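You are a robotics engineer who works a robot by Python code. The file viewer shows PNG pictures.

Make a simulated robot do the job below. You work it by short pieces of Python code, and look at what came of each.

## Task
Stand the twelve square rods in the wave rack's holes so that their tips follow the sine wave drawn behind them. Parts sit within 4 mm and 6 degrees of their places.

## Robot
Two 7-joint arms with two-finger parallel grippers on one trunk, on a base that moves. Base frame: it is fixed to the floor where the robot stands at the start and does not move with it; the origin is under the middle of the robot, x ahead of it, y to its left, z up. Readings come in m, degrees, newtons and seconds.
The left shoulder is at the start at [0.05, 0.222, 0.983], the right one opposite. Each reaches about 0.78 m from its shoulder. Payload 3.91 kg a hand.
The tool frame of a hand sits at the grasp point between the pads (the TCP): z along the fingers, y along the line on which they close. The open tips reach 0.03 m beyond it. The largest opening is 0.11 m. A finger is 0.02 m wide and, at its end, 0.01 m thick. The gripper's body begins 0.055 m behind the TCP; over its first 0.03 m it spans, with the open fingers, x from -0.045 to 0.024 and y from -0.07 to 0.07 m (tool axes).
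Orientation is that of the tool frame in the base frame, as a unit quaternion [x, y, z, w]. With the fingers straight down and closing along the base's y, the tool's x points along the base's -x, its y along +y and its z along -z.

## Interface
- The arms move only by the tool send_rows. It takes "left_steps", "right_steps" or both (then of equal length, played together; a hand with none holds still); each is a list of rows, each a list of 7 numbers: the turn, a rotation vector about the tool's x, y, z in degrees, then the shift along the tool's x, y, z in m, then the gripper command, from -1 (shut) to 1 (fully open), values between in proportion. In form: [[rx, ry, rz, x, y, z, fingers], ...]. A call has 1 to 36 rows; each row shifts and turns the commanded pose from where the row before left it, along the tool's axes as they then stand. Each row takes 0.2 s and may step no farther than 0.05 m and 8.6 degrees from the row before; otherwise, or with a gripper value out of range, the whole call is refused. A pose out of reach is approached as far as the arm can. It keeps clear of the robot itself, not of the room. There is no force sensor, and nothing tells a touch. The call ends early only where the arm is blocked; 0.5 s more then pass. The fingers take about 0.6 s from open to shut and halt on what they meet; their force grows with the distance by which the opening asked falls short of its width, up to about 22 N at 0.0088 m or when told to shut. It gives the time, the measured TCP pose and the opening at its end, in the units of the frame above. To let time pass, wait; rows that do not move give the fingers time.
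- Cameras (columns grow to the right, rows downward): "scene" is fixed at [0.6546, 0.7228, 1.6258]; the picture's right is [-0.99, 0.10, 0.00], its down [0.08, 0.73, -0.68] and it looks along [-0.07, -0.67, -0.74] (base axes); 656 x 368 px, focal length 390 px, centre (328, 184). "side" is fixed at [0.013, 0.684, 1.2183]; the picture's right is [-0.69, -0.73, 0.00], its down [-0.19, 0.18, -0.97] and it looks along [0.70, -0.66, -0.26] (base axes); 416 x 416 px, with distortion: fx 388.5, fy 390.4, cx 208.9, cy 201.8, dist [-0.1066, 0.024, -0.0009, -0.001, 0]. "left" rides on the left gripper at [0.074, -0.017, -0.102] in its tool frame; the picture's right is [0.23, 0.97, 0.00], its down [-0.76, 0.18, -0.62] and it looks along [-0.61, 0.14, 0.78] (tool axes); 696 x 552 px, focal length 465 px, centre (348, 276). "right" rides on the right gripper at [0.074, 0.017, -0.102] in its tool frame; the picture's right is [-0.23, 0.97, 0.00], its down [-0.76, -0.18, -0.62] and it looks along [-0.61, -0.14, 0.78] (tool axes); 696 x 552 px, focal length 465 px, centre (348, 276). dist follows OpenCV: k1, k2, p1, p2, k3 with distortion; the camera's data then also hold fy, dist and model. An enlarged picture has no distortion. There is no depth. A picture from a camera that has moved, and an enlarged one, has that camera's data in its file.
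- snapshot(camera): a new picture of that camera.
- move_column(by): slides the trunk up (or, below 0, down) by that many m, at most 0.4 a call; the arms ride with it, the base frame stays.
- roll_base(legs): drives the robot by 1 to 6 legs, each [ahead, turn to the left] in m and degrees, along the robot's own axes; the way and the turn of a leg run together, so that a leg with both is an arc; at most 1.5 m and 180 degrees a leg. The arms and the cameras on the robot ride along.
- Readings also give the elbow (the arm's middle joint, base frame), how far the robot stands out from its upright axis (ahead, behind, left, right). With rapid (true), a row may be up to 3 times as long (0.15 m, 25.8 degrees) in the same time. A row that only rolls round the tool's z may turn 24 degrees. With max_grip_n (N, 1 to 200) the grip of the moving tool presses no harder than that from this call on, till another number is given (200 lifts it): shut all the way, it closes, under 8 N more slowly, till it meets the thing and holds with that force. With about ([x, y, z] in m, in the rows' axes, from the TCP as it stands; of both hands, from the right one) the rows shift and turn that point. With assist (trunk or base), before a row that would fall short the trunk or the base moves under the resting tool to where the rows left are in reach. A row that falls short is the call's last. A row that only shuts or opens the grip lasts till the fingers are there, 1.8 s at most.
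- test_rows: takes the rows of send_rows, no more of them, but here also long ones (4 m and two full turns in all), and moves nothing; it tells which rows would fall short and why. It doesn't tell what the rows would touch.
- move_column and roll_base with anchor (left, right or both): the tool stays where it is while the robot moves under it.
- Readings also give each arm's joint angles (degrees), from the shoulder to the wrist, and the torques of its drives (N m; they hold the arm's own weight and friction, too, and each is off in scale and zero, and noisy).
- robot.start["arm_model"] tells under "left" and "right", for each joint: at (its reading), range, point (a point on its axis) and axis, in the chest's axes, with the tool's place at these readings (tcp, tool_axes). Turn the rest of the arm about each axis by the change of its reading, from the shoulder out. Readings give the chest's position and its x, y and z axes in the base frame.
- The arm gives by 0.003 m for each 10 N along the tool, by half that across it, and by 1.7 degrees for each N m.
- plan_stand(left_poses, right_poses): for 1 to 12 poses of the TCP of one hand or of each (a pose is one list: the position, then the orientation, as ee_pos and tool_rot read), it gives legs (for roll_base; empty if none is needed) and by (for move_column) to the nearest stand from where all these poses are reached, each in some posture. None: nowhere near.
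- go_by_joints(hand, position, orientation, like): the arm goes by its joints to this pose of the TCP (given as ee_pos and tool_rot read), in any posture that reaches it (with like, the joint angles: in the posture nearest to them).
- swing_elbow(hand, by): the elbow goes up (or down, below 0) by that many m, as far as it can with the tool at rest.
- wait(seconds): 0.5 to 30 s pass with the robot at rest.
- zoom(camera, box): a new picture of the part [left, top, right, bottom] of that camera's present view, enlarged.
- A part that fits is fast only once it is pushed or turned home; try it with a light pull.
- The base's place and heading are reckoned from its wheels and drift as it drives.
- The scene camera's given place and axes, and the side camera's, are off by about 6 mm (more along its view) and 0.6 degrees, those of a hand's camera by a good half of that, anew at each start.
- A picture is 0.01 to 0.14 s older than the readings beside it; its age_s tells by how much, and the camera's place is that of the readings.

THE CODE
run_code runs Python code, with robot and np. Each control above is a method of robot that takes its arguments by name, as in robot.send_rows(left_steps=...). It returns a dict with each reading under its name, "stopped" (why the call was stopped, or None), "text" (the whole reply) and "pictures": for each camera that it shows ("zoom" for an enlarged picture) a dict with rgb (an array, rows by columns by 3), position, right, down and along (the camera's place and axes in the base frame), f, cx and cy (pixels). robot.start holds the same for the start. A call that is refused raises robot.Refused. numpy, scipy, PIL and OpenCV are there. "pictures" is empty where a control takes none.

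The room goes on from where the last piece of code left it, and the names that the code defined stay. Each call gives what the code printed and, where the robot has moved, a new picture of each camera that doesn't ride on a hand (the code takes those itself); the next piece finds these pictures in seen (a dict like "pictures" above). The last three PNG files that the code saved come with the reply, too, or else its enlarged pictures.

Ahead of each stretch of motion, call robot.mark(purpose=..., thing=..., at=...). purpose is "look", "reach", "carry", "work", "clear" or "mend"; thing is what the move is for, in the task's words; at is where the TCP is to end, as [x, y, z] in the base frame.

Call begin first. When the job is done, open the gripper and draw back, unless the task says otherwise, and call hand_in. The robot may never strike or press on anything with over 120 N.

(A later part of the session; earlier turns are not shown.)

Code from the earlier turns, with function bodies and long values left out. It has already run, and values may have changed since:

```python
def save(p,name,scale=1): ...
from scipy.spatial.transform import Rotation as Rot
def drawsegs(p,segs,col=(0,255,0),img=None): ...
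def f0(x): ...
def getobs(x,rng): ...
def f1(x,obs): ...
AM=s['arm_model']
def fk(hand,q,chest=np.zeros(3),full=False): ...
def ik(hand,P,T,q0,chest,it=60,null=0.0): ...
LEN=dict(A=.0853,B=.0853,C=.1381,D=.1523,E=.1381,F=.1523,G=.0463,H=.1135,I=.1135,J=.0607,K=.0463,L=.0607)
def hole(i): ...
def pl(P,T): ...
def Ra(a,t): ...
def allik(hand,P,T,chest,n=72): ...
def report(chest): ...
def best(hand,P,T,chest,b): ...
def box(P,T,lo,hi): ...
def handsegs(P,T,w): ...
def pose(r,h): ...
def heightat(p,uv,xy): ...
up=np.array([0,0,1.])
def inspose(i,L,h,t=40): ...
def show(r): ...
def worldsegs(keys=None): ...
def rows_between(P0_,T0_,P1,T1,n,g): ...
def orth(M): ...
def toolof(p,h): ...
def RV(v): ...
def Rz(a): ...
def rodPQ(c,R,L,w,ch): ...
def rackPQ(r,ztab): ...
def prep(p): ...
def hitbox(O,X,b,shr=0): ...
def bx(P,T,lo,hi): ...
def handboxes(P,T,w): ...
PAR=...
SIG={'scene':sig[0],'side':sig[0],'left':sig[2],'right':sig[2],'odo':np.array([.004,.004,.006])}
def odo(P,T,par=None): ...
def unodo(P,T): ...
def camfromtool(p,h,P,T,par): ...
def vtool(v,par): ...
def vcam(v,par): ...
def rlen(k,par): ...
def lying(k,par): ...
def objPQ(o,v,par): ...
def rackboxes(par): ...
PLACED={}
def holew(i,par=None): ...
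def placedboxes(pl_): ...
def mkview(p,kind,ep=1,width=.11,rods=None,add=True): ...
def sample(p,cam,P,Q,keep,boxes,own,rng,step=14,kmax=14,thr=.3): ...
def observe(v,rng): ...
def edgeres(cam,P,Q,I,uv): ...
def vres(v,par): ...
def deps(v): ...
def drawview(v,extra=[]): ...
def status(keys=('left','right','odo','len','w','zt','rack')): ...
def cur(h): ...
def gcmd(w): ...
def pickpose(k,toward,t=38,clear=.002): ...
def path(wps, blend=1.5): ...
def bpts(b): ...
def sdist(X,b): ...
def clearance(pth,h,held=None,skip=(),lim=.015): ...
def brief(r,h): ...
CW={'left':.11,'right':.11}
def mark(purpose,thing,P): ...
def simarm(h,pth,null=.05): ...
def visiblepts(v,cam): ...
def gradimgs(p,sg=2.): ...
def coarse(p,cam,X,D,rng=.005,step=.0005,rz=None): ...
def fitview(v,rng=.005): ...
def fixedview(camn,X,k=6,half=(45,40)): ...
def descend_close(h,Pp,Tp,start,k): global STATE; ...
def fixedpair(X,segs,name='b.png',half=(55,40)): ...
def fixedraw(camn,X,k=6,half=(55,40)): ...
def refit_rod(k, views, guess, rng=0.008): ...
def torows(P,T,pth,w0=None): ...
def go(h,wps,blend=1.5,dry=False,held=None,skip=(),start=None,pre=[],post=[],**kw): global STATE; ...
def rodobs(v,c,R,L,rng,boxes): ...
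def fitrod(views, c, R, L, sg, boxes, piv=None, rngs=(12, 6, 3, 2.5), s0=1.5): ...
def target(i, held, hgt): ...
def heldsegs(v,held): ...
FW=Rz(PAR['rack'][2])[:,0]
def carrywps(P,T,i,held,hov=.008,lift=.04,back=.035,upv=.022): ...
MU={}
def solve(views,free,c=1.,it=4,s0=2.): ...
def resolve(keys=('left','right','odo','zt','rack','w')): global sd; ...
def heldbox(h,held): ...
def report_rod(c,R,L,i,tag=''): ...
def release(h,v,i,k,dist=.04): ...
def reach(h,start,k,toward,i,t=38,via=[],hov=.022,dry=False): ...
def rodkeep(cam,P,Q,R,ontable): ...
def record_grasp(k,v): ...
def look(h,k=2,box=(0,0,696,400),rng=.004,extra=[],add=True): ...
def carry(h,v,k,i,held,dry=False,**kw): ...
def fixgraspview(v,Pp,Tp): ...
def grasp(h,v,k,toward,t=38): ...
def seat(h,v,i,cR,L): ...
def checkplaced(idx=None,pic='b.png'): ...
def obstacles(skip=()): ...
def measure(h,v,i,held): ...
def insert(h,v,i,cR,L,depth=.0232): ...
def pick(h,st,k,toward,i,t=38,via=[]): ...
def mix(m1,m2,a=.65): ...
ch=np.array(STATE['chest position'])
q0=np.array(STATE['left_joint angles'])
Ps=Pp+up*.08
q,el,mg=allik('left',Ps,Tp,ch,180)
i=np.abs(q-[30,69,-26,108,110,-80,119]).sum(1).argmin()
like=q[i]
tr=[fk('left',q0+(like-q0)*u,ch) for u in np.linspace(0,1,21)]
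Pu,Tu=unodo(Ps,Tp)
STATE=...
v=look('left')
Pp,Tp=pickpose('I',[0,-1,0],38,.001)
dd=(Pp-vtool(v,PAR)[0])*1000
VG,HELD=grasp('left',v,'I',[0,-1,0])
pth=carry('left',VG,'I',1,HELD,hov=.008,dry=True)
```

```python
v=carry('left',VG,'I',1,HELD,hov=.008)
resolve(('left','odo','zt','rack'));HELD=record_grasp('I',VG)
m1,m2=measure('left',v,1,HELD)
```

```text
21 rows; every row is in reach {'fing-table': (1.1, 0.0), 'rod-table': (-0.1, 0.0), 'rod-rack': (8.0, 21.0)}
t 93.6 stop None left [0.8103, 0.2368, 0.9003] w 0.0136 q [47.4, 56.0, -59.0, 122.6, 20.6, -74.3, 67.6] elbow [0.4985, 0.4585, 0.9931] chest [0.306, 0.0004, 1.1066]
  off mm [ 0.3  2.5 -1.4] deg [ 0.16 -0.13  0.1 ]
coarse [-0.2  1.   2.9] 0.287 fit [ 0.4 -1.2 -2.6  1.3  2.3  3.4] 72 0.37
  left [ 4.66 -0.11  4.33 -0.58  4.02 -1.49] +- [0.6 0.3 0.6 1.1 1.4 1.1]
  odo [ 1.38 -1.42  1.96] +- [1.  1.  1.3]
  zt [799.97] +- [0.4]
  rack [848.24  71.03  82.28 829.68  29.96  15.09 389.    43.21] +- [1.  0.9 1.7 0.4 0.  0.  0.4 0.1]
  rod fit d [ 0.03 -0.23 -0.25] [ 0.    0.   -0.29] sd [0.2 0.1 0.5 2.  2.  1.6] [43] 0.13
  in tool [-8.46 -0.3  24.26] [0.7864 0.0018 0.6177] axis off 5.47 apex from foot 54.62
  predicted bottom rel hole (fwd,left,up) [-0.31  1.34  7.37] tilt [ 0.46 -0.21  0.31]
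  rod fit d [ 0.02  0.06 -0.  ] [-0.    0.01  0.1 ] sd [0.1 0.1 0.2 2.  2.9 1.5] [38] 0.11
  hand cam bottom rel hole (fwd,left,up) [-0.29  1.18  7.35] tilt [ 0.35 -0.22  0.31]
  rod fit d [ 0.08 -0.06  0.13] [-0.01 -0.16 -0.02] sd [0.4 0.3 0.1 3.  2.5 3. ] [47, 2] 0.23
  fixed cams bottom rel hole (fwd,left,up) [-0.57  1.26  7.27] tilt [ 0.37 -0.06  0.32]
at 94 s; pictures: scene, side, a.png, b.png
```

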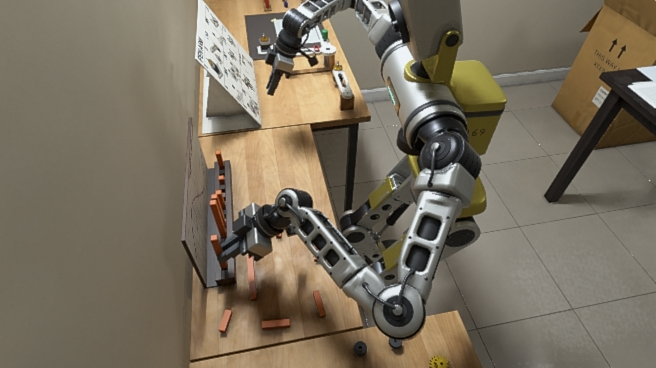

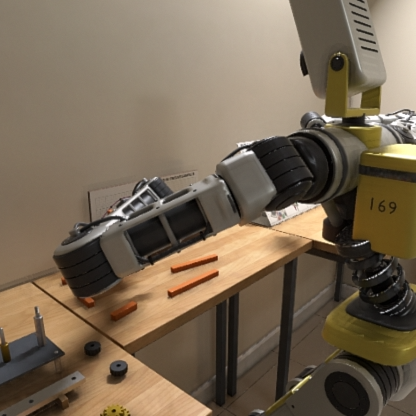

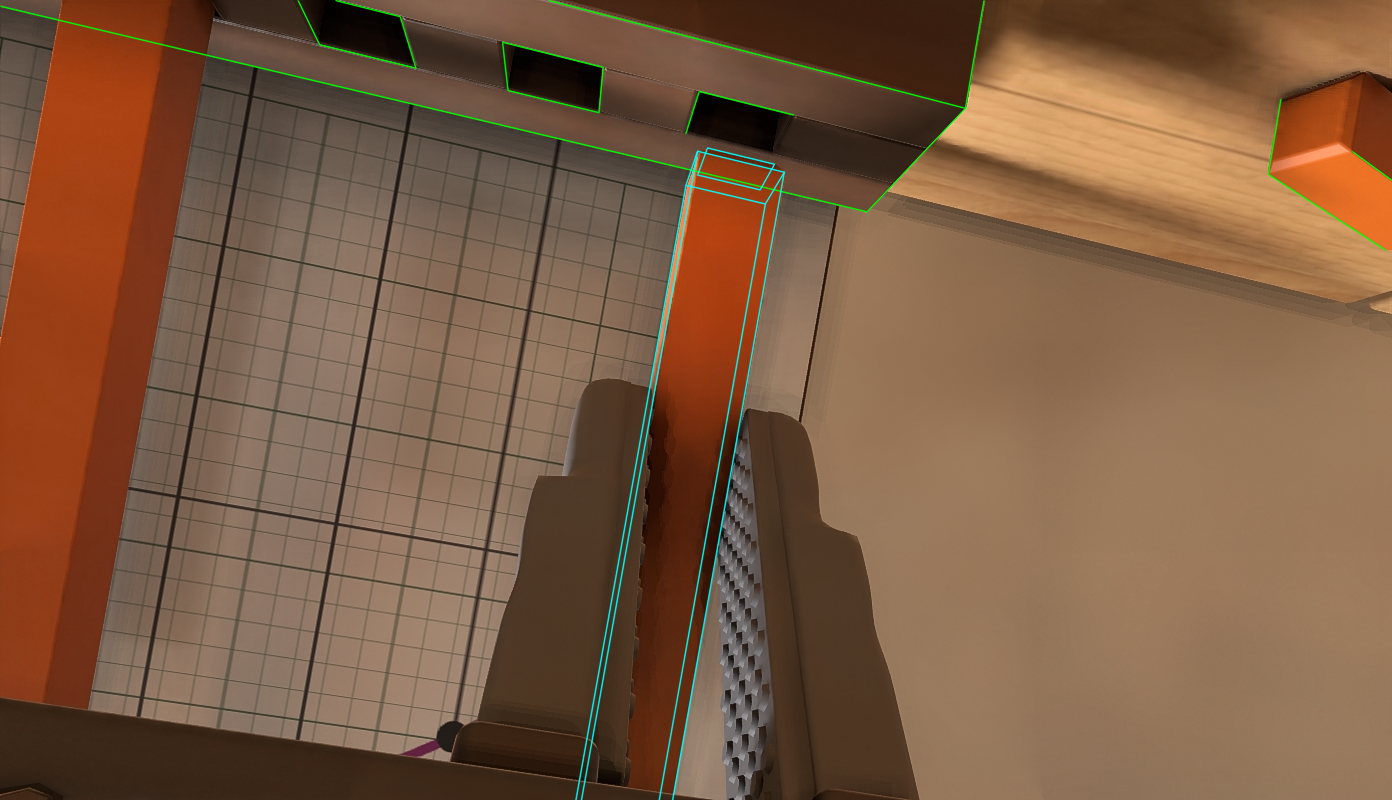

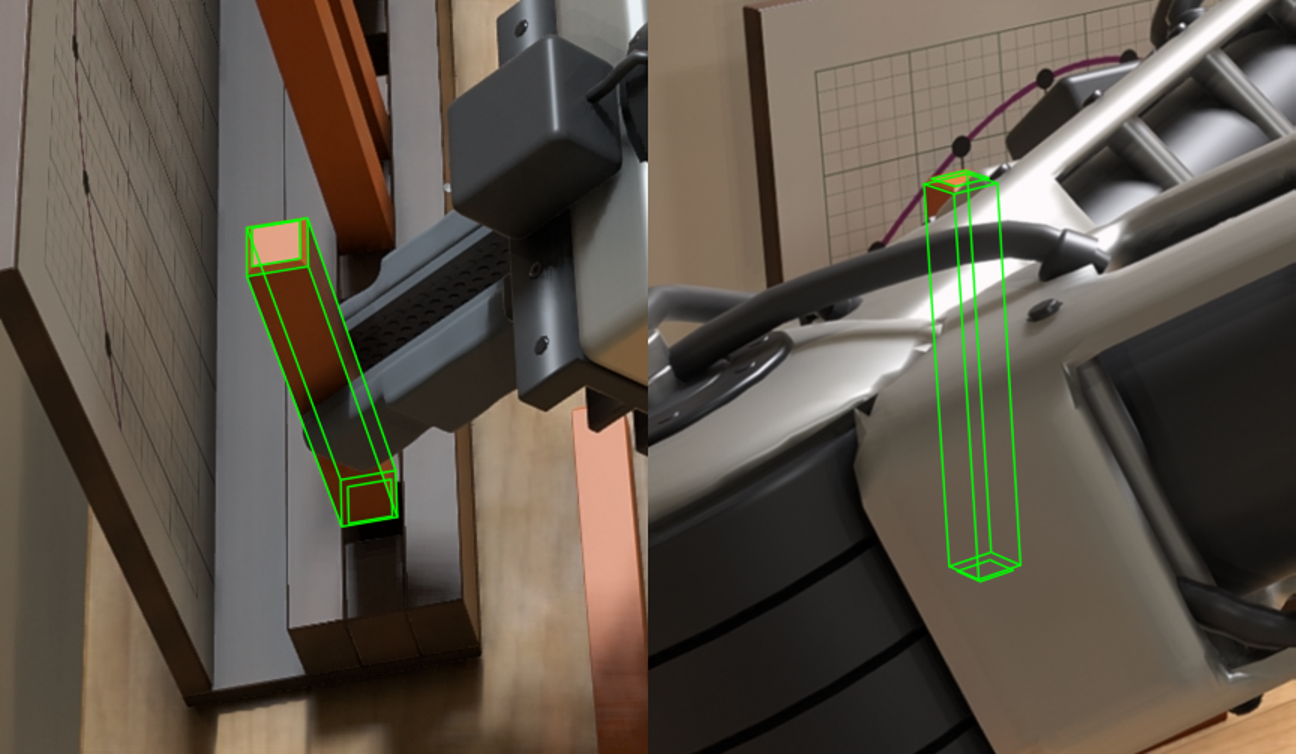

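```python
def measure(h,v,i,held):
    Pt,Tt=vtool(v,PAR);c,R,L=Pt+Tt@held[0],Tt@held[1],held[2];hb=handboxes(Pt,Tt,.014)+placedboxes(PLACED)
    hb2=hb+[bx(Pt,Tt,[-.045,-.045,-.26],[.045,.045,-.1]),bx(Pt,Tt,[.03,-.04,-.14],[.11,.04,-.09])]
    report_rod(c,R,L,i,'predicted');piv=Pt+Tt@[-.004,0,.024]
    c1,R1=fitrod([v],c,R,L,np.array([.0003,.0003,.0002,.002,.003,.004]),hb,piv,rngs=(5,2.5));report_rod(c1,R1,L,i,'hand cam')
    fv=[mkview(fixedraw('scene',c,6,(40,42)),'scene',add=False)]
    try:
        c2,R2=fitrod(fv,c1,R1,L,np.array([.0003,.0002,.0006,.002,.008,.002]),hb2,piv,rngs=(4,2.5));report_rod(c2,R2,L,i,'scene cam')
    except ValueError: c2,R2=c1,R1;print('  hidden from the scene cam')
    save(drawsegs(vcam(fv[0],PAR),zip(*rodPQ(c2,R2,L,*PAR['w'])),img=fv[0]['p']['rgb'].copy()),'b.png',1.5)
    return (c1,R1),(c2,R2)
def seat(h,v,i,cR,L):
    held=insert(h,v,i,cR,L)
    v=look(h,extra=[heldbox(h,held)],rng=.004,add=False)
    save(drawview(v,heldsegs(v,held)),'a.png')
    Pt,Tt=vtool(v,PAR);c,R=Pt+Tt@held[0],Tt@held[1];o,e=report_rod(c,R,L,i,'seated (by hand pose)')
    m=fixedview('scene',holew(i)+up*(L/2-.015),6,(40,42));save(drawsegs(m,heldsegs(v,held)),'b.png',1.5)
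    return v,o,e
v,o,e=seat('left',v,1,mix(m1,m2),HELD[2])
```

```text
6 rows; every row is in reach {'rod-rack': (-14.7, 4.5), 'rod-table': (6.5, 6.0)}
t 95.1 stop None left [0.8119, 0.2341, 0.8704] w 0.0136 q [43.8, 55.0, -60.5, 120.1, 15.8, -71.0, 69.3] elbow [0.4917, 0.4547, 0.977] chest [0.306, 0.0004, 1.1067]
  off mm [ 2.3 -0.  -1.4] deg [ 0.21 -0.05  0.22]
  force by arm [-4.4  0.3  2.4]
coarse [ 0.9  0.5 -1.1] 0.283 fit [-0.6 -0.1  1.1  0.3  1.3  2.5] 111 0.4
  seated (by hand pose) bottom rel hole (fwd,left,up) [  0.35  -0.28 -23.65] tilt [0.33 0.06 0.43]
at 95 s; pictures: scene, side, a.png, b.png
```

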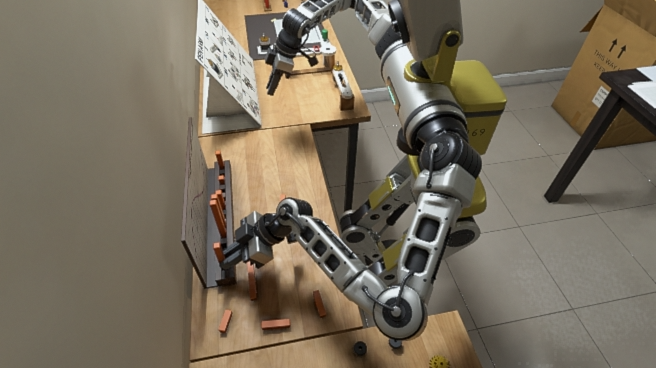

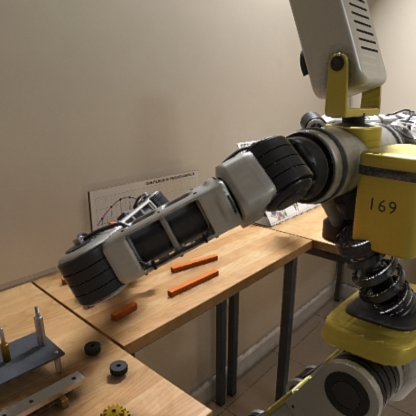

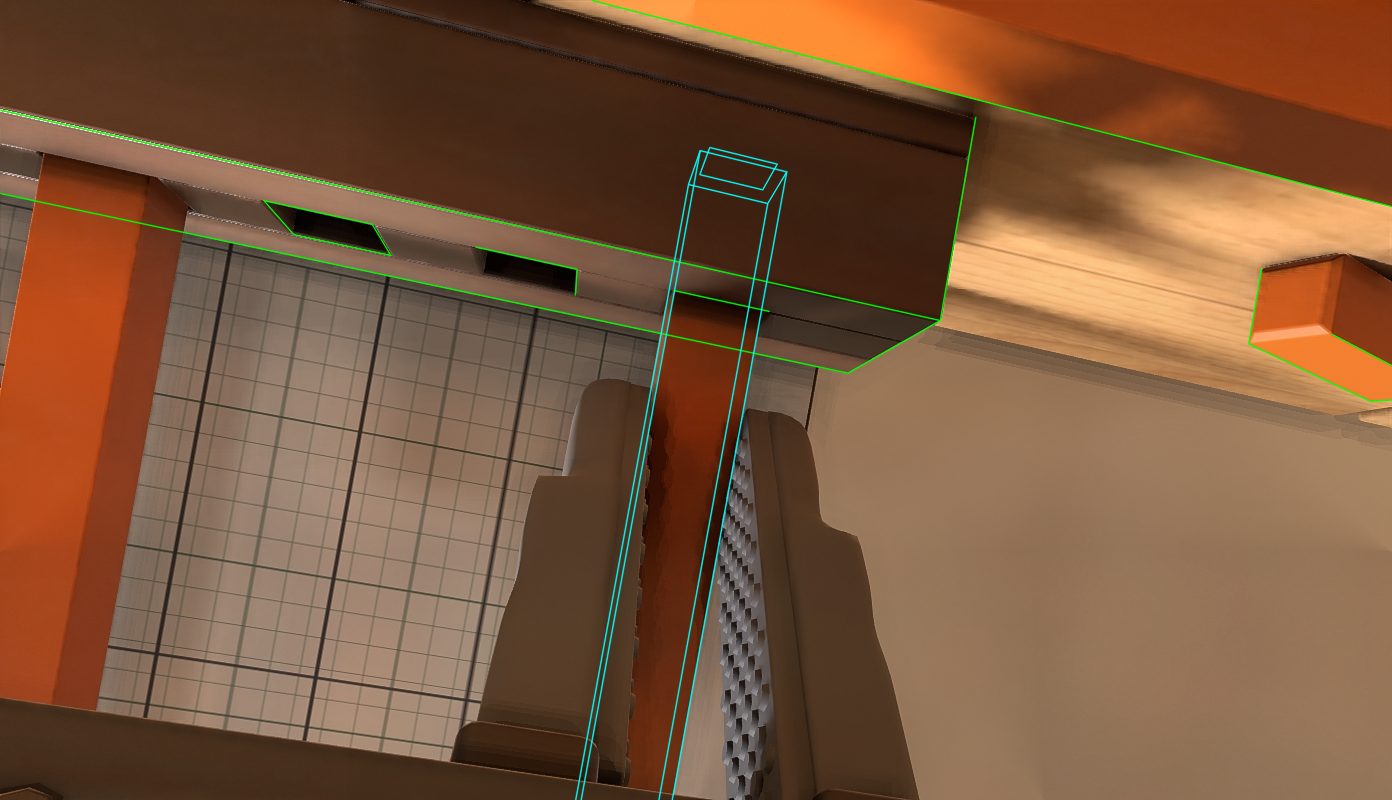

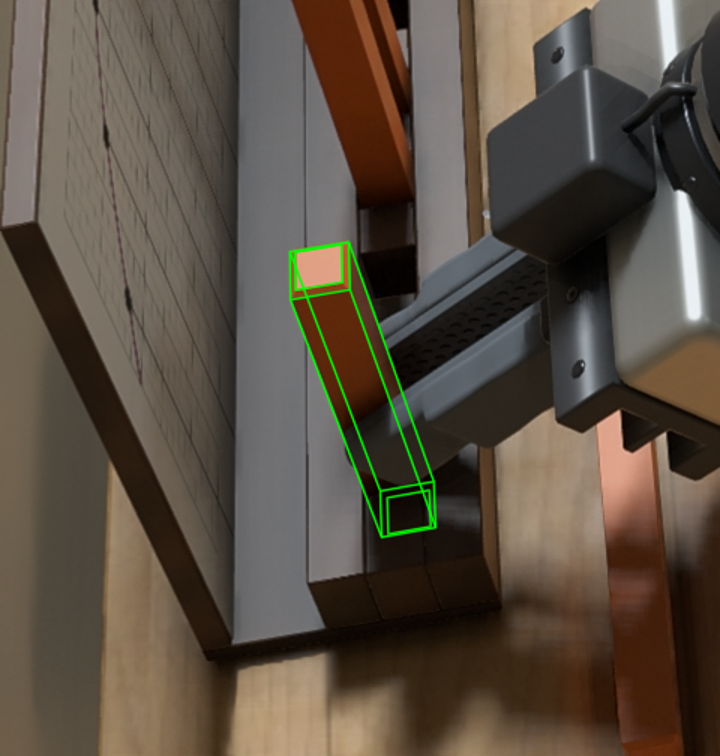

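```python
def armcheck(h,pth):
    q=np.array(STATE[h+'_joint angles']);ch=np.array(STATE['chest position']);ob=obstacles();rg=np.array(AM[h]['range']);res={};mg=99;ez=9
    for P,T,_ in pth:
        q,e=ik(h,P,T,q,ch,it=25,null=0);pt=fk(h,q,ch,True)[3];X=pt[3]+np.linspace(0,1,12)[:,None]*(pt[5]-pt[3]);ez=min(ez,pt[3][2])
        mg=min(mg,np.minimum(q-rg[:,0],rg[:,1]-q).min())
        for n_,b in ob.items():
            d=sdist(X,b)
            if d<.13:res[n_]=round(float(min(d,res.get(n_,9))),3)
    print('  arm: end q',q.round(),'margin',round(mg),'lowest elbow',round(ez,3),'end elbow',pt[3].round(2),'forearm axis to',res)
st=release('left',v,1,'I')
for k,t in(('H',38),('F',38),('E',38),('K',32)):
    pth=reach('left',st,k,[0,-1,0],6,t=t,dry=True);armcheck('left',pth)
```

```text
4 rows; every row is in reach {}
t 96.5 stop None left [0.7781, 0.23, 0.8974] w 0.0205 q [43.6, 58.7, -58.7, 129.1, 17.9, -76.1, 70.4] elbow [0.482, 0.4684, 0.9895] chest [0.3059, 0.0004, 1.1066]
  off mm [-0.6 -0.6  1.3] deg [-0.01 -0.13 -0.67]
19 rows; every row is in reach {'fing-rack': (11.7, 19.0), 'fing-H': (11.5, 19.0)}
  arm: end q [ 35.  49. -27.  88.  91. -88. 114.] margin 16 lowest elbow 0.951 end elbow [0.49 0.44 0.95] forearm axis to {'post': 0.083}
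19 rows; every row is in reach {'fing-F': (11.5, 19.0)}
  arm: end q [ 11.  49. -21. 130.  79. -82. 140.] margin 13 lowest elbow 0.912 end elbow [0.41 0.44 0.91] forearm axis to {'post': 0.088}
18 rows; every row is in reach {'fing-E': (11.5, 18.0)}
  arm: end q [ 29.  26. -29. 108.  73. -95. 131.] margin 11 lowest elbow 0.879 end elbow [0.5  0.35 0.88] forearm axis to {'post': 0.092, 'table': 0.084, 'J': 0.116}
17 rows; every row is in reach {'fing-in1': (4.5, 3.5), 'fing-K': (11.5, 17.0)}
  arm: end q [  68.   37.  -44.   29.   81. -106.   63.] margin 8 lowest elbow 0.989 end elbow [0.59 0.39 1.03] forearm axis to {'post': 0.103}
at 97 s; pictures: scene, side
```

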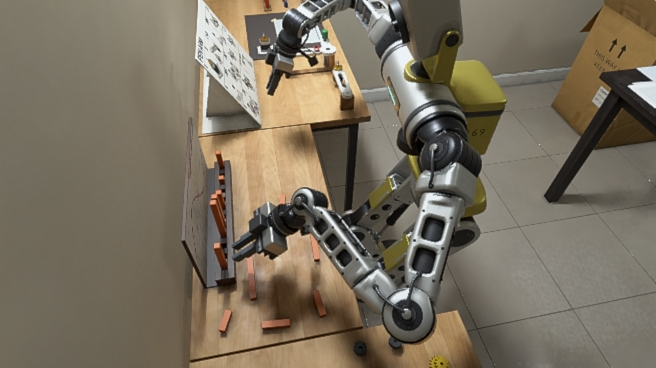

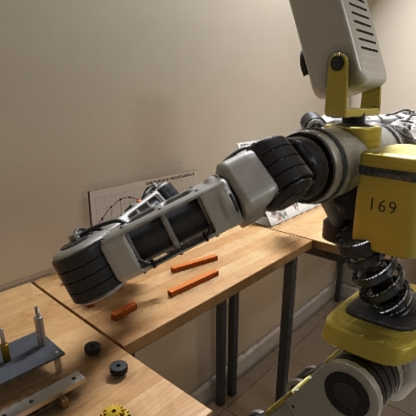

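```python
Pp,Tp=pickpose('H',[0,-1,0],38,.001)
mark('reach','113 mm rod for hole 6',Pp)
STATE=robot.swing_elbow(hand='left',by=0.10);brief(STATE,'left');print(STATE['text'][:200])
for k,t in(('H',38),('F',38),('E',38),('K',32)):
    pth=reach('left',st,k,[0,-1,0],6,t=t,dry=True);armcheck('left',pth)
```

```text
t 98.1 stop None left [0.7807, 0.2318, 0.8966] w 0.0205 q [83.1, 61.6, -104.7, 128.6, 19.8, -68.9, 91.2] elbow [0.5169, 0.4727, 1.0894] chest [0.3052, -0.0003, 1.1121]
time: 98.1
left_ee_pos: [0.7807, 0.2318, 0.8966]
left_tool_rot: [-0.031, 0.898, 0.018, 0.438]
left_width: 0.0205
left_joint angles: [83.1, 61.6, -104.7, 128.6, 19.8, -68.9, 91.2]
left_joint torques: [
19 rows; every row is in reach {'fing-rack': (11.7, 19.0), 'fing-H': (11.5, 19.0)}
  arm: end q [ 72.  63. -86.  87. 120. -62. 107.] margin 16 lowest elbow 1.067 end elbow [0.5  0.48 1.07] forearm axis to {}
19 rows; every row is in reach {'fing-F': (11.5, 19.0)}
  arm: end q [ 66.  70. -88. 129.  93. -46. 143.] margin 13 lowest elbow 1.064 end elbow [0.46 0.5  1.06] forearm axis to {}
18 rows; every row is in reach {'fing-E': (11.5, 18.0)}
  arm: end q [ 66.  48. -82. 108.  99. -57. 133.] margin 16 lowest elbow 1.029 end elbow [0.55 0.43 1.03] forearm axis to {}
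17 rows; every row is in reach {'fing-in1': (4.5, 3.5), 'fing-K': (11.5, 17.0)}
  arm: end q [ 79.  40. -90.  27. 120. -96.  60.] margin 17 lowest elbow 1.067 end elbow [0.59 0.4  1.07] forearm axis to {}
at 98 s; pictures: scene, side
```

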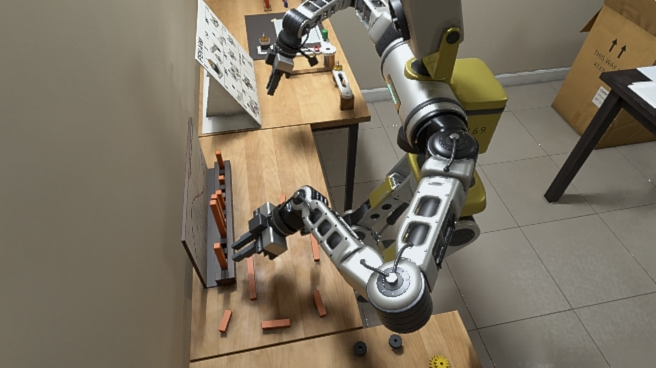

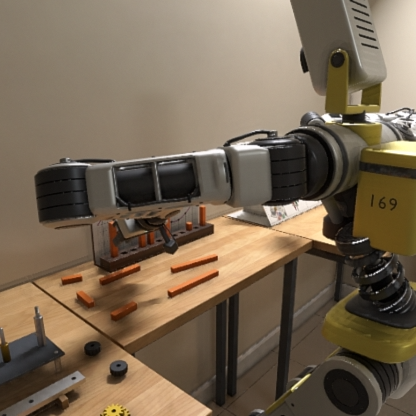

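```python
print(clearance([(Pp+up*.02,Tp,.028),(Pp,Tp,.028)],'left',lim=.03))
VG,HELD=pick('left',st,'H',[0,-1,0],6)
pth=carry('left',VG,'H',6,HELD,hov=.0065,back=.04,dry=True);armcheck('left',pth);print(clearance(pth[2:-3],'left',HELD,lim=.03))
```

```text
{'fing-table': (np.float64(1.0), 1.0), 'fing-rack': (np.float64(6.1), 1.0), 'fing-H': (np.float64(7.0), 1.0), 'fing-in1': (np.float64(24.0), 0.5)}
19 rows; every row is in reach {'fing-rack': (11.7, 19.0), 'fing-H': (11.5, 19.0)}
t 102.2 stop None left [0.7749, 0.2643, 0.8523] w 0.0277 q [72.0, 63.7, -85.4, 87.5, 120.0, -62.9, 106.1] elbow [0.5013, 0.4791, 1.0614] chest [0.3062, 0.0007, 1.1082]
  off mm [ 0.9  1.3 -0.5] deg [-0.26  0.04 -0.18]
coarse [-0.2 -1.1  0.1] 0.293 fit [ 0.3  0.3 -1.3  3.6  4.3 -2.2] 64 0.49
[ -0.7  -0.8 -21.6]
5 rows; every row is in reach {'fing-rack': (6.1, 3.0), 'fing-table': (1.0, 3.0)}
t 104.8 stop None left [0.7735, 0.2627, 0.831] w 0.0133 q [68.8, 62.6, -85.9, 86.0, 119.4, -59.7, 103.9] elbow [0.5018, 0.4776, 1.0611] chest [0.3062, 0.0011, 1.1147]
  off mm [-0.5 -0.3  0.2] deg [-0.16 -0.4  -0.2 ]
coarse [ 0.4  1.7 -1.1] 0.289 fit [ 0.5 -1.4 -0.5  0.   2.5 -5. ] 32 0.28
  rod fit d [ 0.33  0.46 -0.42] [ 0.    0.01 -0.36] sd [0.2 0.1 0.5 2.  2.  1.5] [43] 0.32
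  in tool [-8.71 -0.35 24.11] [7.874e-01 5.000e-04 6.165e-01] axis off 5.44 apex from foot 54.34
21 rows; every row is in reach {'fing-table': (1.0, 0.0), 'fing-rack': (13.3, 0.0), 'rod-table': (-0.5, 0.0), 'rod-in1': (11.5, 9.5), 'rod-in4': (11.2, 13.5), 'fing-in5': (5.1, 21.0), 'fing-in7': (5.8, 21.0), 'rod-rack': (6.5, 21.0), 'rod-in5': (15.0, 19.5), 'rod-in7': (15.0, 21.0)}
  arm: end q [  92.   27. -111.  111.   30.  -78.  105.] margin 24 lowest elbow 1.062 end elbow [0.63 0.34 1.12] forearm axis to {}
{'body-in1': (np.float64(19.9), 2.5), 'fing-rack': (np.float64(20.7), 0.0), 'fing-in1': (np.float64(25.3), 2.0), 'rod-rack': (np.float64(23.6), 15.0), 'rod-in1': (np.float64(11.5), 6.5), 'rod-table': (np.float64(28.9), 5.5), 'body-in4': (np.float64(26.4), 7.0), 'fing-in4': (np.float64(24.5), 9.5), 'rod-in4': (np.float64(11.2), 10.5), 'fing-in5': (np.float64(19.0), 15.0), 'rod-in5': (np.float64(17.2), 12.0), 'fing-in7': (np.float64(25.3), 15.0), 'rod-in7': (np.float64(23.8), 15.0)}
at 105 s; pictures: scene, side, a.png, c.png
```

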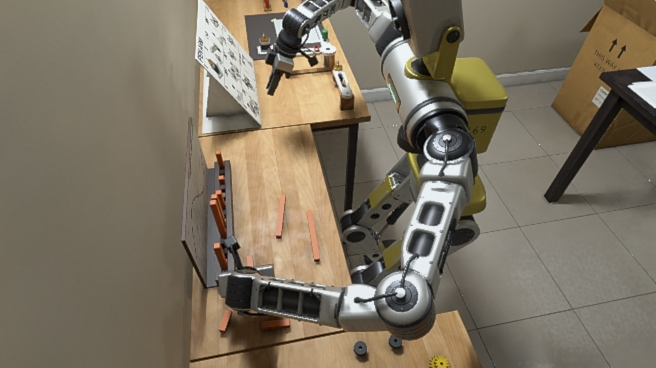

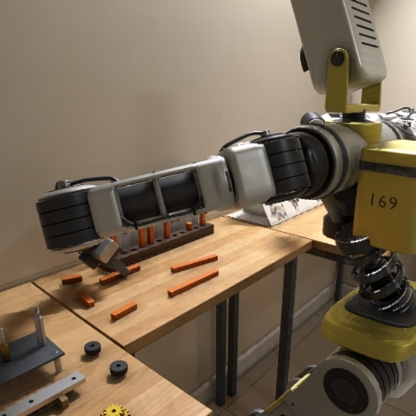

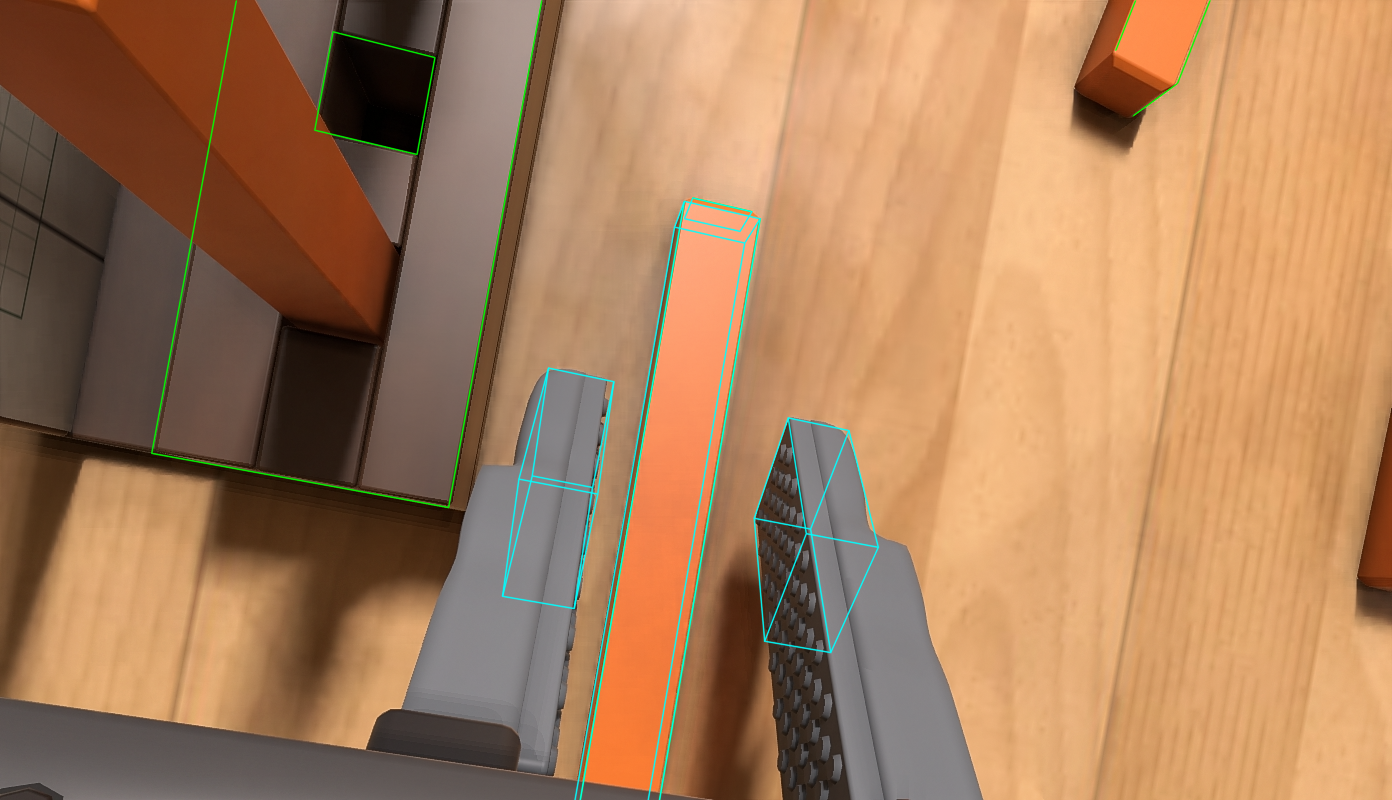

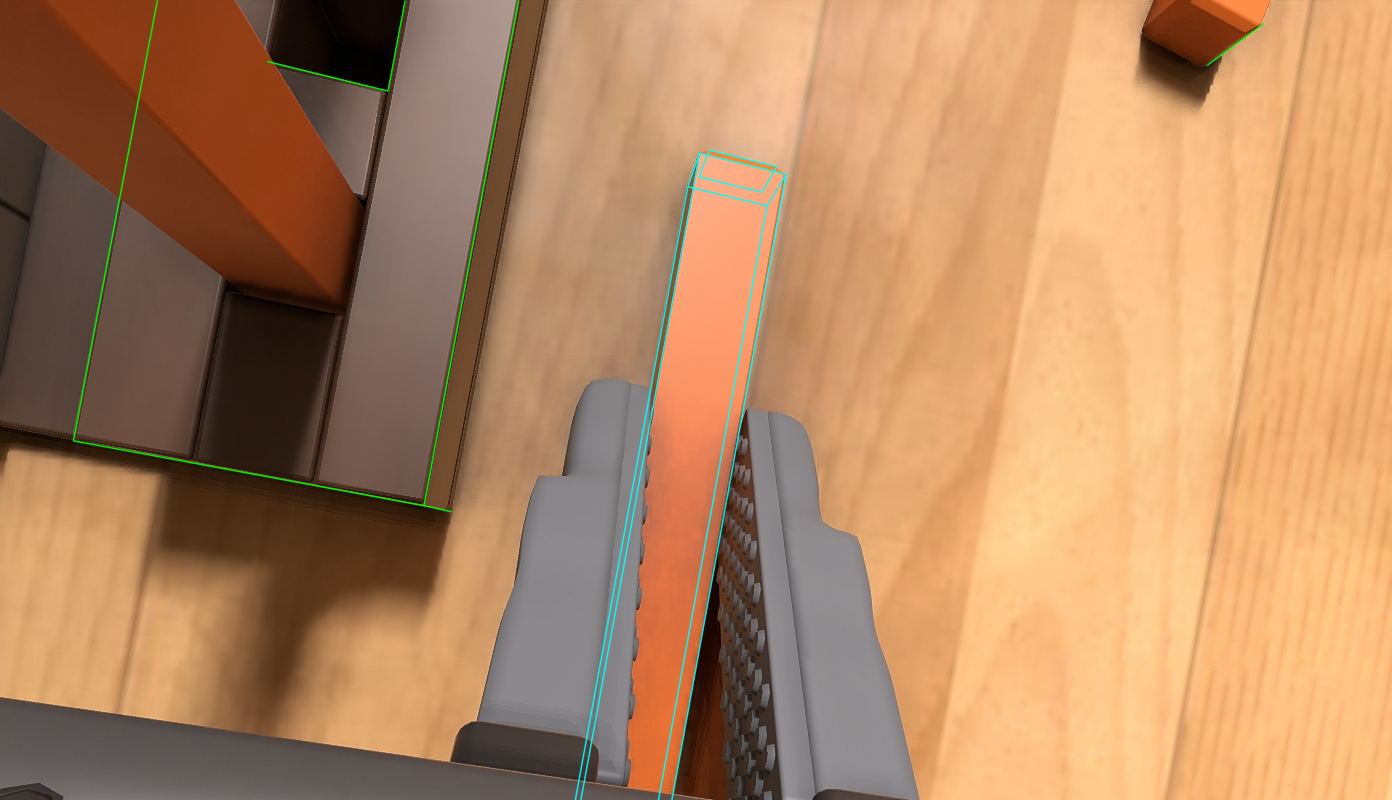

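```python
def carrywps(P,T,i,held,hov=.0065,lift=.04,back=.045,upv=.022,away=0):
    Ph,Th=target(i,held,hov);rv=Rot.from_matrix(T.T@Th).as_rotvec()
    return [(P+up*lift-FW*away,T@RV(rv*.04),0.,.025),(Ph-FW*back+up*upv,Th,0.),(Ph,Th,0.,.02)]
kw=dict(back=.055,away=.018)
pth=carry('left',VG,'H',6,HELD,dry=True,**kw);print(clearance(pth[2:-4],'left',HELD,lim=.03))
v=carry('left',VG,'H',6,HELD,**kw)
m1,m2=measure('left',v,6,HELD)
```

```text
22 rows; every row is in reach {'fing-table': (1.0, 0.0), 'fing-rack': (13.3, 0.0), 'rod-table': (-0.5, 0.0), 'fing-in5': (5.1, 22.0), 'fing-in7': (5.8, 22.0), 'rod-rack': (6.5, 22.0), 'rod-in5': (15.0, 20.5), 'rod-in7': (15.0, 22.0)}
{'body-in1': (np.float64(26.2), 3.0), 'rod-table': (np.float64(28.9), 5.5), 'rod-in1': (np.float64(28.1), 6.5), 'rod-in4': (np.float64(27.3), 10.5)}
22 rows; every row is in reach {'fing-table': (1.0, 0.0), 'fing-rack': (13.3, 0.0), 'rod-table': (-0.5, 0.0), 'fing-in5': (5.1, 22.0), 'fing-in7': (5.8, 22.0), 'rod-rack': (6.5, 22.0), 'rod-in5': (15.0, 20.5), 'rod-in7': (15.0, 22.0)}
t 109.7 stop None left [0.8246, 0.086, 0.9018] w 0.0133 q [92.6, 27.9, -109.4, 112.2, 31.8, -79.1, 104.0] elbow [0.6296, 0.3431, 1.1074] chest [0.3061, 0.0009, 1.1022]
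  off mm [3.1 1.2 0.7] deg [-0.07 -0.06  0.51]
coarse [0.7 1.4 0.8] 0.285 fit [-1.1 -0.9 -0.3 -1.4  4.8  0.8] 67 0.2
  predicted bottom rel hole (fwd,left,up) [0.3  1.21 7.4 ] tilt [-0.01  0.28  0.62]
  rod fit d [ 0.03  0.1  -0.  ] [-0.    0.    0.06] sd [0.1 0.1 0.2 2.  2.9 1.4] [43] 0.06
  hand cam bottom rel hole (fwd,left,up) [0.3  1.05 7.37] tilt [-0.07  0.28  0.62]
  rod fit d [ 0.02 -0.    0.19] [ 0.    0.29 -0.01] sd [0.3 0.2 0.1 2.  2.9 2. ] [29] 0.15
  scene cam bottom rel hole (fwd,left,up) [0.38 1.06 7.37] tilt [-0.07 -0.01  0.62]
at 110 s; pictures: scene, side, a.png, b.png
```

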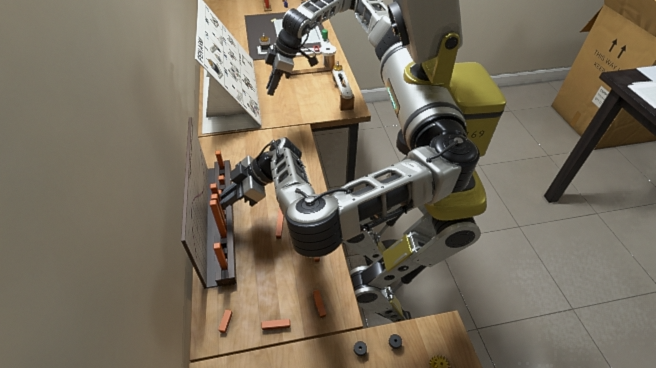

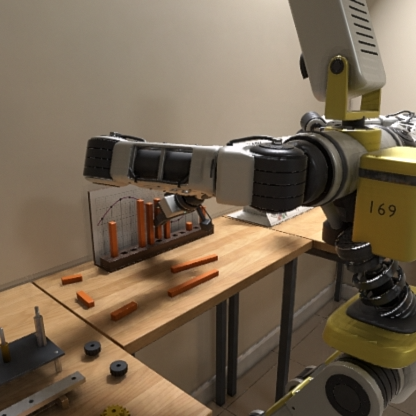

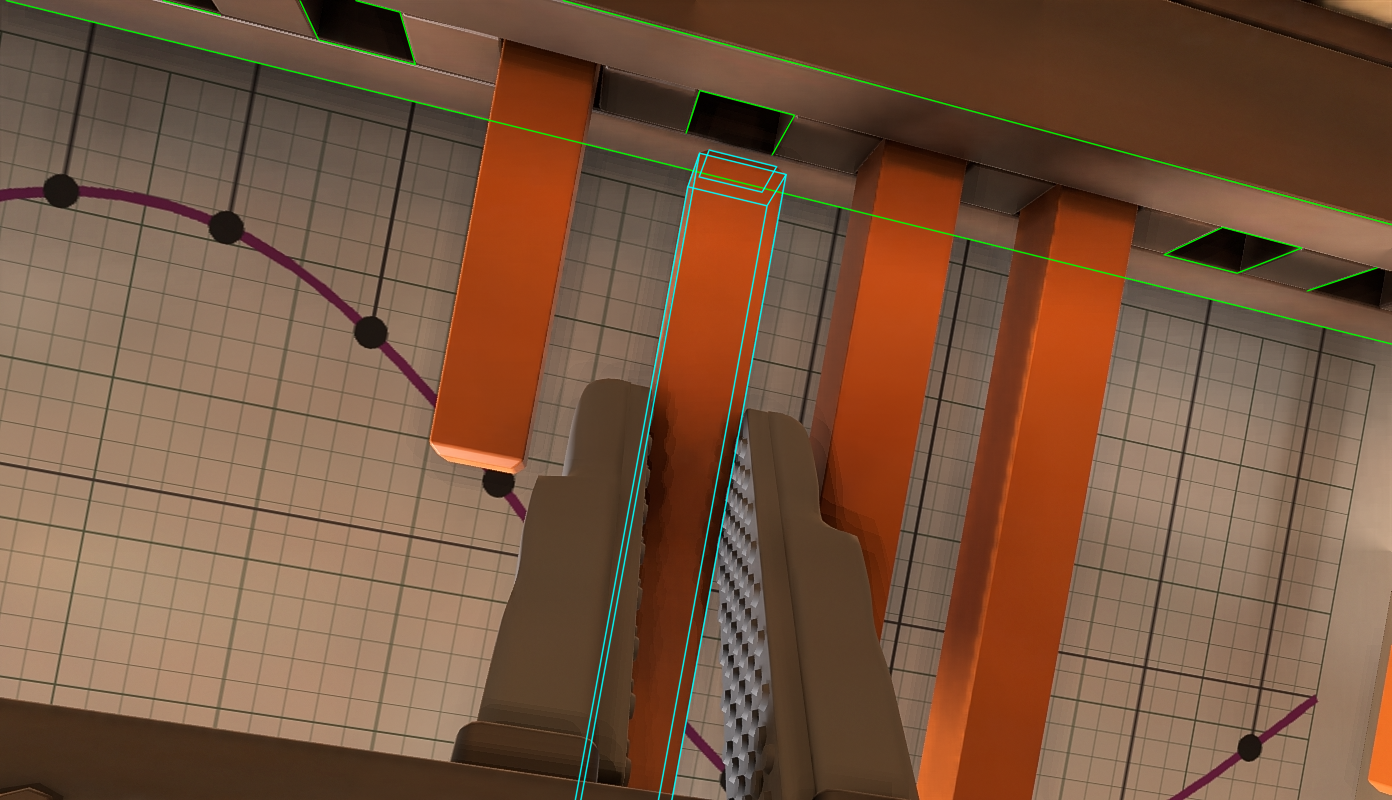

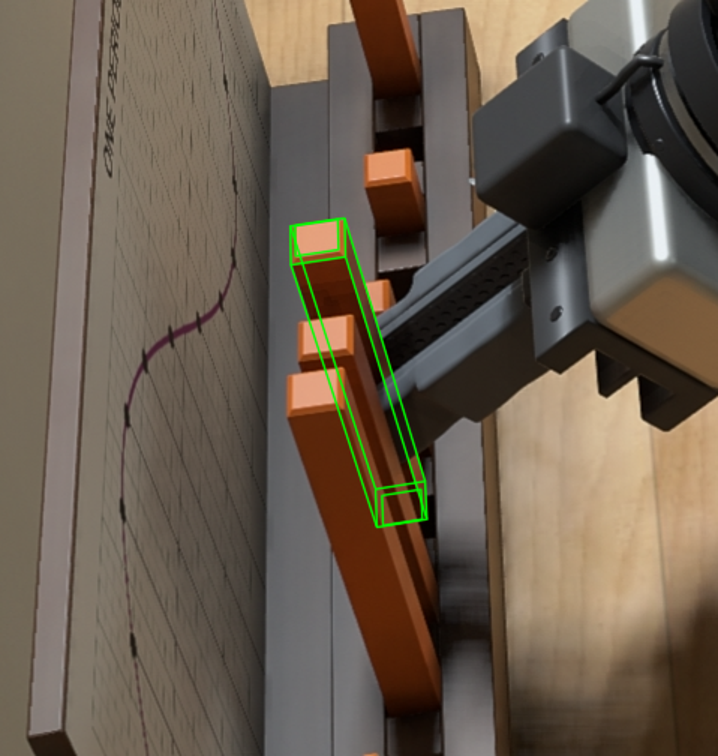

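```python
v,o,e=seat('left',v,6,mix(m1,m2),HELD[2])
```

```text
6 rows; every row is in reach {'fing-in5': (3.9, 0.0), 'fing-in7': (5.9, 3.0), 'rod-rack': (-14.6, 4.5), 'rod-in5': (13.7, 0.0), 'rod-in7': (15.0, 3.0), 'rod-table': (6.5, 6.0)}
t 111.3 stop None left [0.8232, 0.085, 0.8711] w 0.0133 q [88.6, 27.1, -111.1, 110.5, 26.7, -78.0, 106.0] elbow [0.6328, 0.3413, 1.0871] chest [0.3061, 0.0009, 1.1022]
  off mm [ 1.5  0.1 -0.5] deg [-0.05 -0.62  0.14]
  force by arm [-4.7  2.2  2.4]
coarse [ 1.1 -0.3  0.1] 0.296 fit [-1.2  0.2 -0.1 -2.2  4.4  0. ] 103 0.26
  seated (by hand pose) bottom rel hole (fwd,left,up) [ -0.23  -0.68 -22.5 ] tilt [-0.15 -0.46  0.12]
at 111 s; pictures: scene, side, a.png, b.png
```

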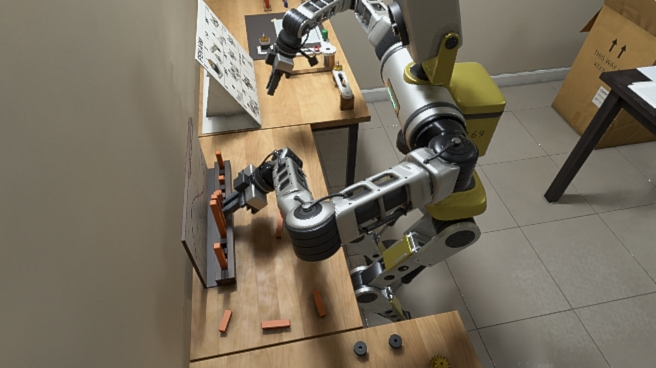

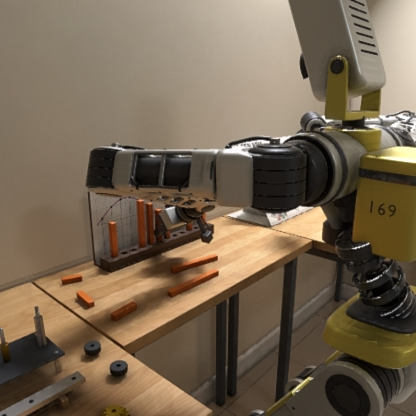

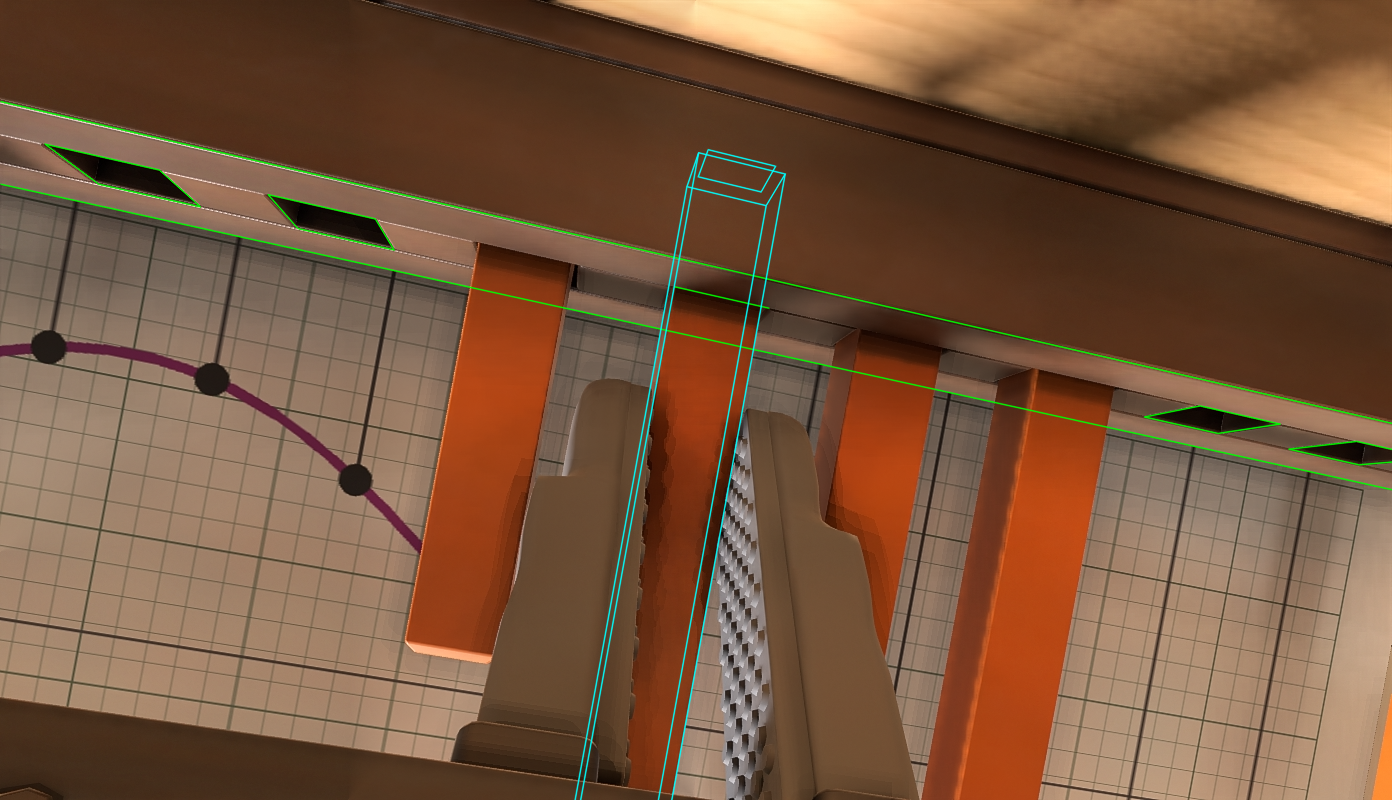

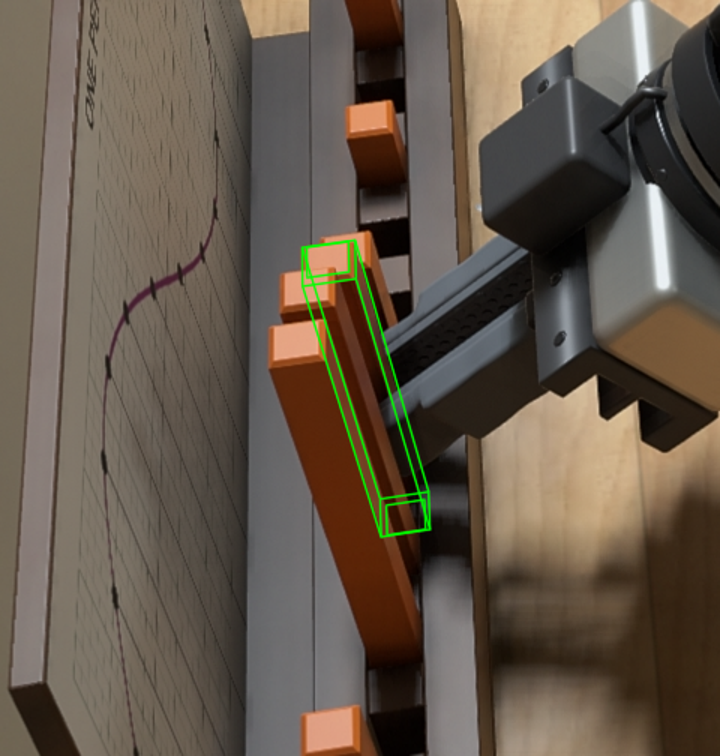

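```python
def release(h,v,i,k,dist=.04,w_=.0195):
    Pt,Tt=vtool(v,PAR);Pr=Pt-Tt[:,2]*dist;PLACED[i]=k
    mark('clear',f'{LEN[k]*1000:.0f} mm rod in hole {i}',Pr);CW[h]=w_
    go(h,[(Pr,Tt,w_,.025)],blend=1,start=(Pt,Tt),pre=[[0,0,0,0,0,0,gcmd(w_)]],skip=(k,))
    return Pr,Tt
st=release('left',v,6,'H')
pth=reach('left',st,'E',[0,-1,0],2,dry=True);armcheck('left',pth);print(clearance(pth,'left',lim=.03))
```

```text
4 rows; every row is in reach {'fing-in5': (2.3, 0.5), 'fing-in7': (2.1, 0.0)}
t 112.8 stop None left [0.79, 0.0828, 0.8968] w 0.0197 q [92.3, 28.5, -110.3, 119.2, 29.7, -83.6, 107.6] elbow [0.6255, 0.3451, 1.1013] chest [0.3048, 0.0015, 1.0984]
  off mm [0.6 1.  0.2] deg [-0.05 -0.15 -0.54]
18 rows; every row is in reach {'fing-E': (11.5, 18.0)}
  arm: end q [ 66.  48. -78. 109.  99. -60. 135.] margin 26 lowest elbow 1.014 end elbow [0.55 0.43 1.01] forearm axis to {'post': 0.125}
{'fing-in5': (np.float64(21.0), 0.0), 'fing-in7': (np.float64(20.4), 0.0), 'fing-in6': (np.float64(20.4), 0.0), 'fing-E': (np.float64(11.5), 17.0), 'fing-table': (np.float64(23.0), 17.0)}
at 113 s; pictures: scene, side
```

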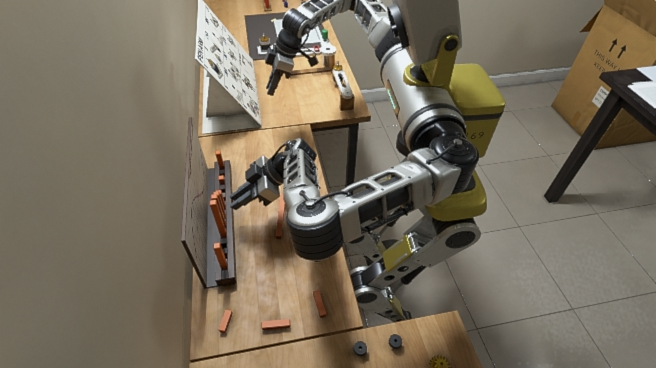

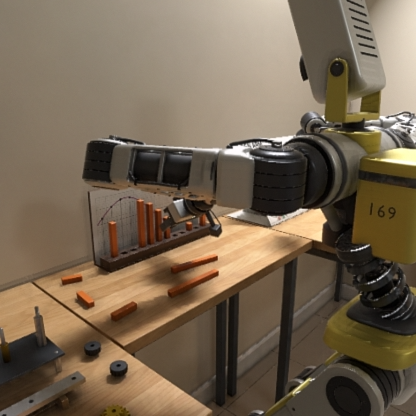

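```python
VG,HELD=pick('left',st,'E',[0,-1,0],2)
pth=carry('left',VG,'E',2,HELD,dry=True);armcheck('left',pth);print(clearance(pth[2:-4],'left',HELD,lim=.03))
```

```text
18 rows; every row is in reach {'fing-E': (11.5, 18.0)}
t 116.7 stop None left [0.7004, 0.0816, 0.8518] w 0.0277 q [65.3, 48.9, -78.4, 108.9, 99.0, -59.7, 133.7] elbow [0.5536, 0.432, 1.017] chest [0.3074, -0.0001, 1.0998]
  off mm [ 0.8  2.7 -1. ] deg [-0.12  0.11 -0.06]
coarse [-0.5 -0.5  0.1] 0.3 fit [-0.   0.4 -0.1 -0.4 -1.6  0.9] 27 0.46
[ -1.   -2.4 -22.4]
5 rows; every row is in reach {'fing-table': (1.0, 3.0)}
t 118.9 stop None left [0.6989, 0.0778, 0.8302] w 0.0137 q [63.1, 47.8, -79.5, 107.5, 96.9, -58.0, 132.6] elbow [0.5488, 0.4259, 1.0081] chest [0.3074, -0.0001, 1.0998]
  off mm [-0.7 -1.1 -0.6] deg [ 0.28 -0.07 -0.27]
coarse [ 2.1 -3.   2.7] 0.3 fit [-0.3 -0.  -0.5 -0.2 -0.2 -0.2] 6 0.03
  rod fit d [-0.37  0.23 -0.09] [0.   0.   0.16] sd [0.3 0.1 0.5 2.  2.  1.8] [30] 0.09
  in tool [-17.2   -0.19  16.97] [ 0.788  -0.0027  0.6157] axis off 5.83 apex from foot 55.63
21 rows; every row is in reach {'fing-table': (1.0, 0.0), 'rod-table': (-0.2, 0.0), 'fing-in1': (5.2, 21.0), 'rod-rack': (6.5, 21.0), 'rod-in1': (15.0, 19.5)}
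  arm: end q [  86.   53. -102.  122.   26.  -71.   90.] margin 12 lowest elbow 1.009 end elbow [0.55 0.45 1.08] forearm axis to {'post': 0.122, 'in4': 0.128}
{'rod-table': (np.float64(28.1), 5.5)}
at 119 s; pictures: scene, side, a.png, c.png
```

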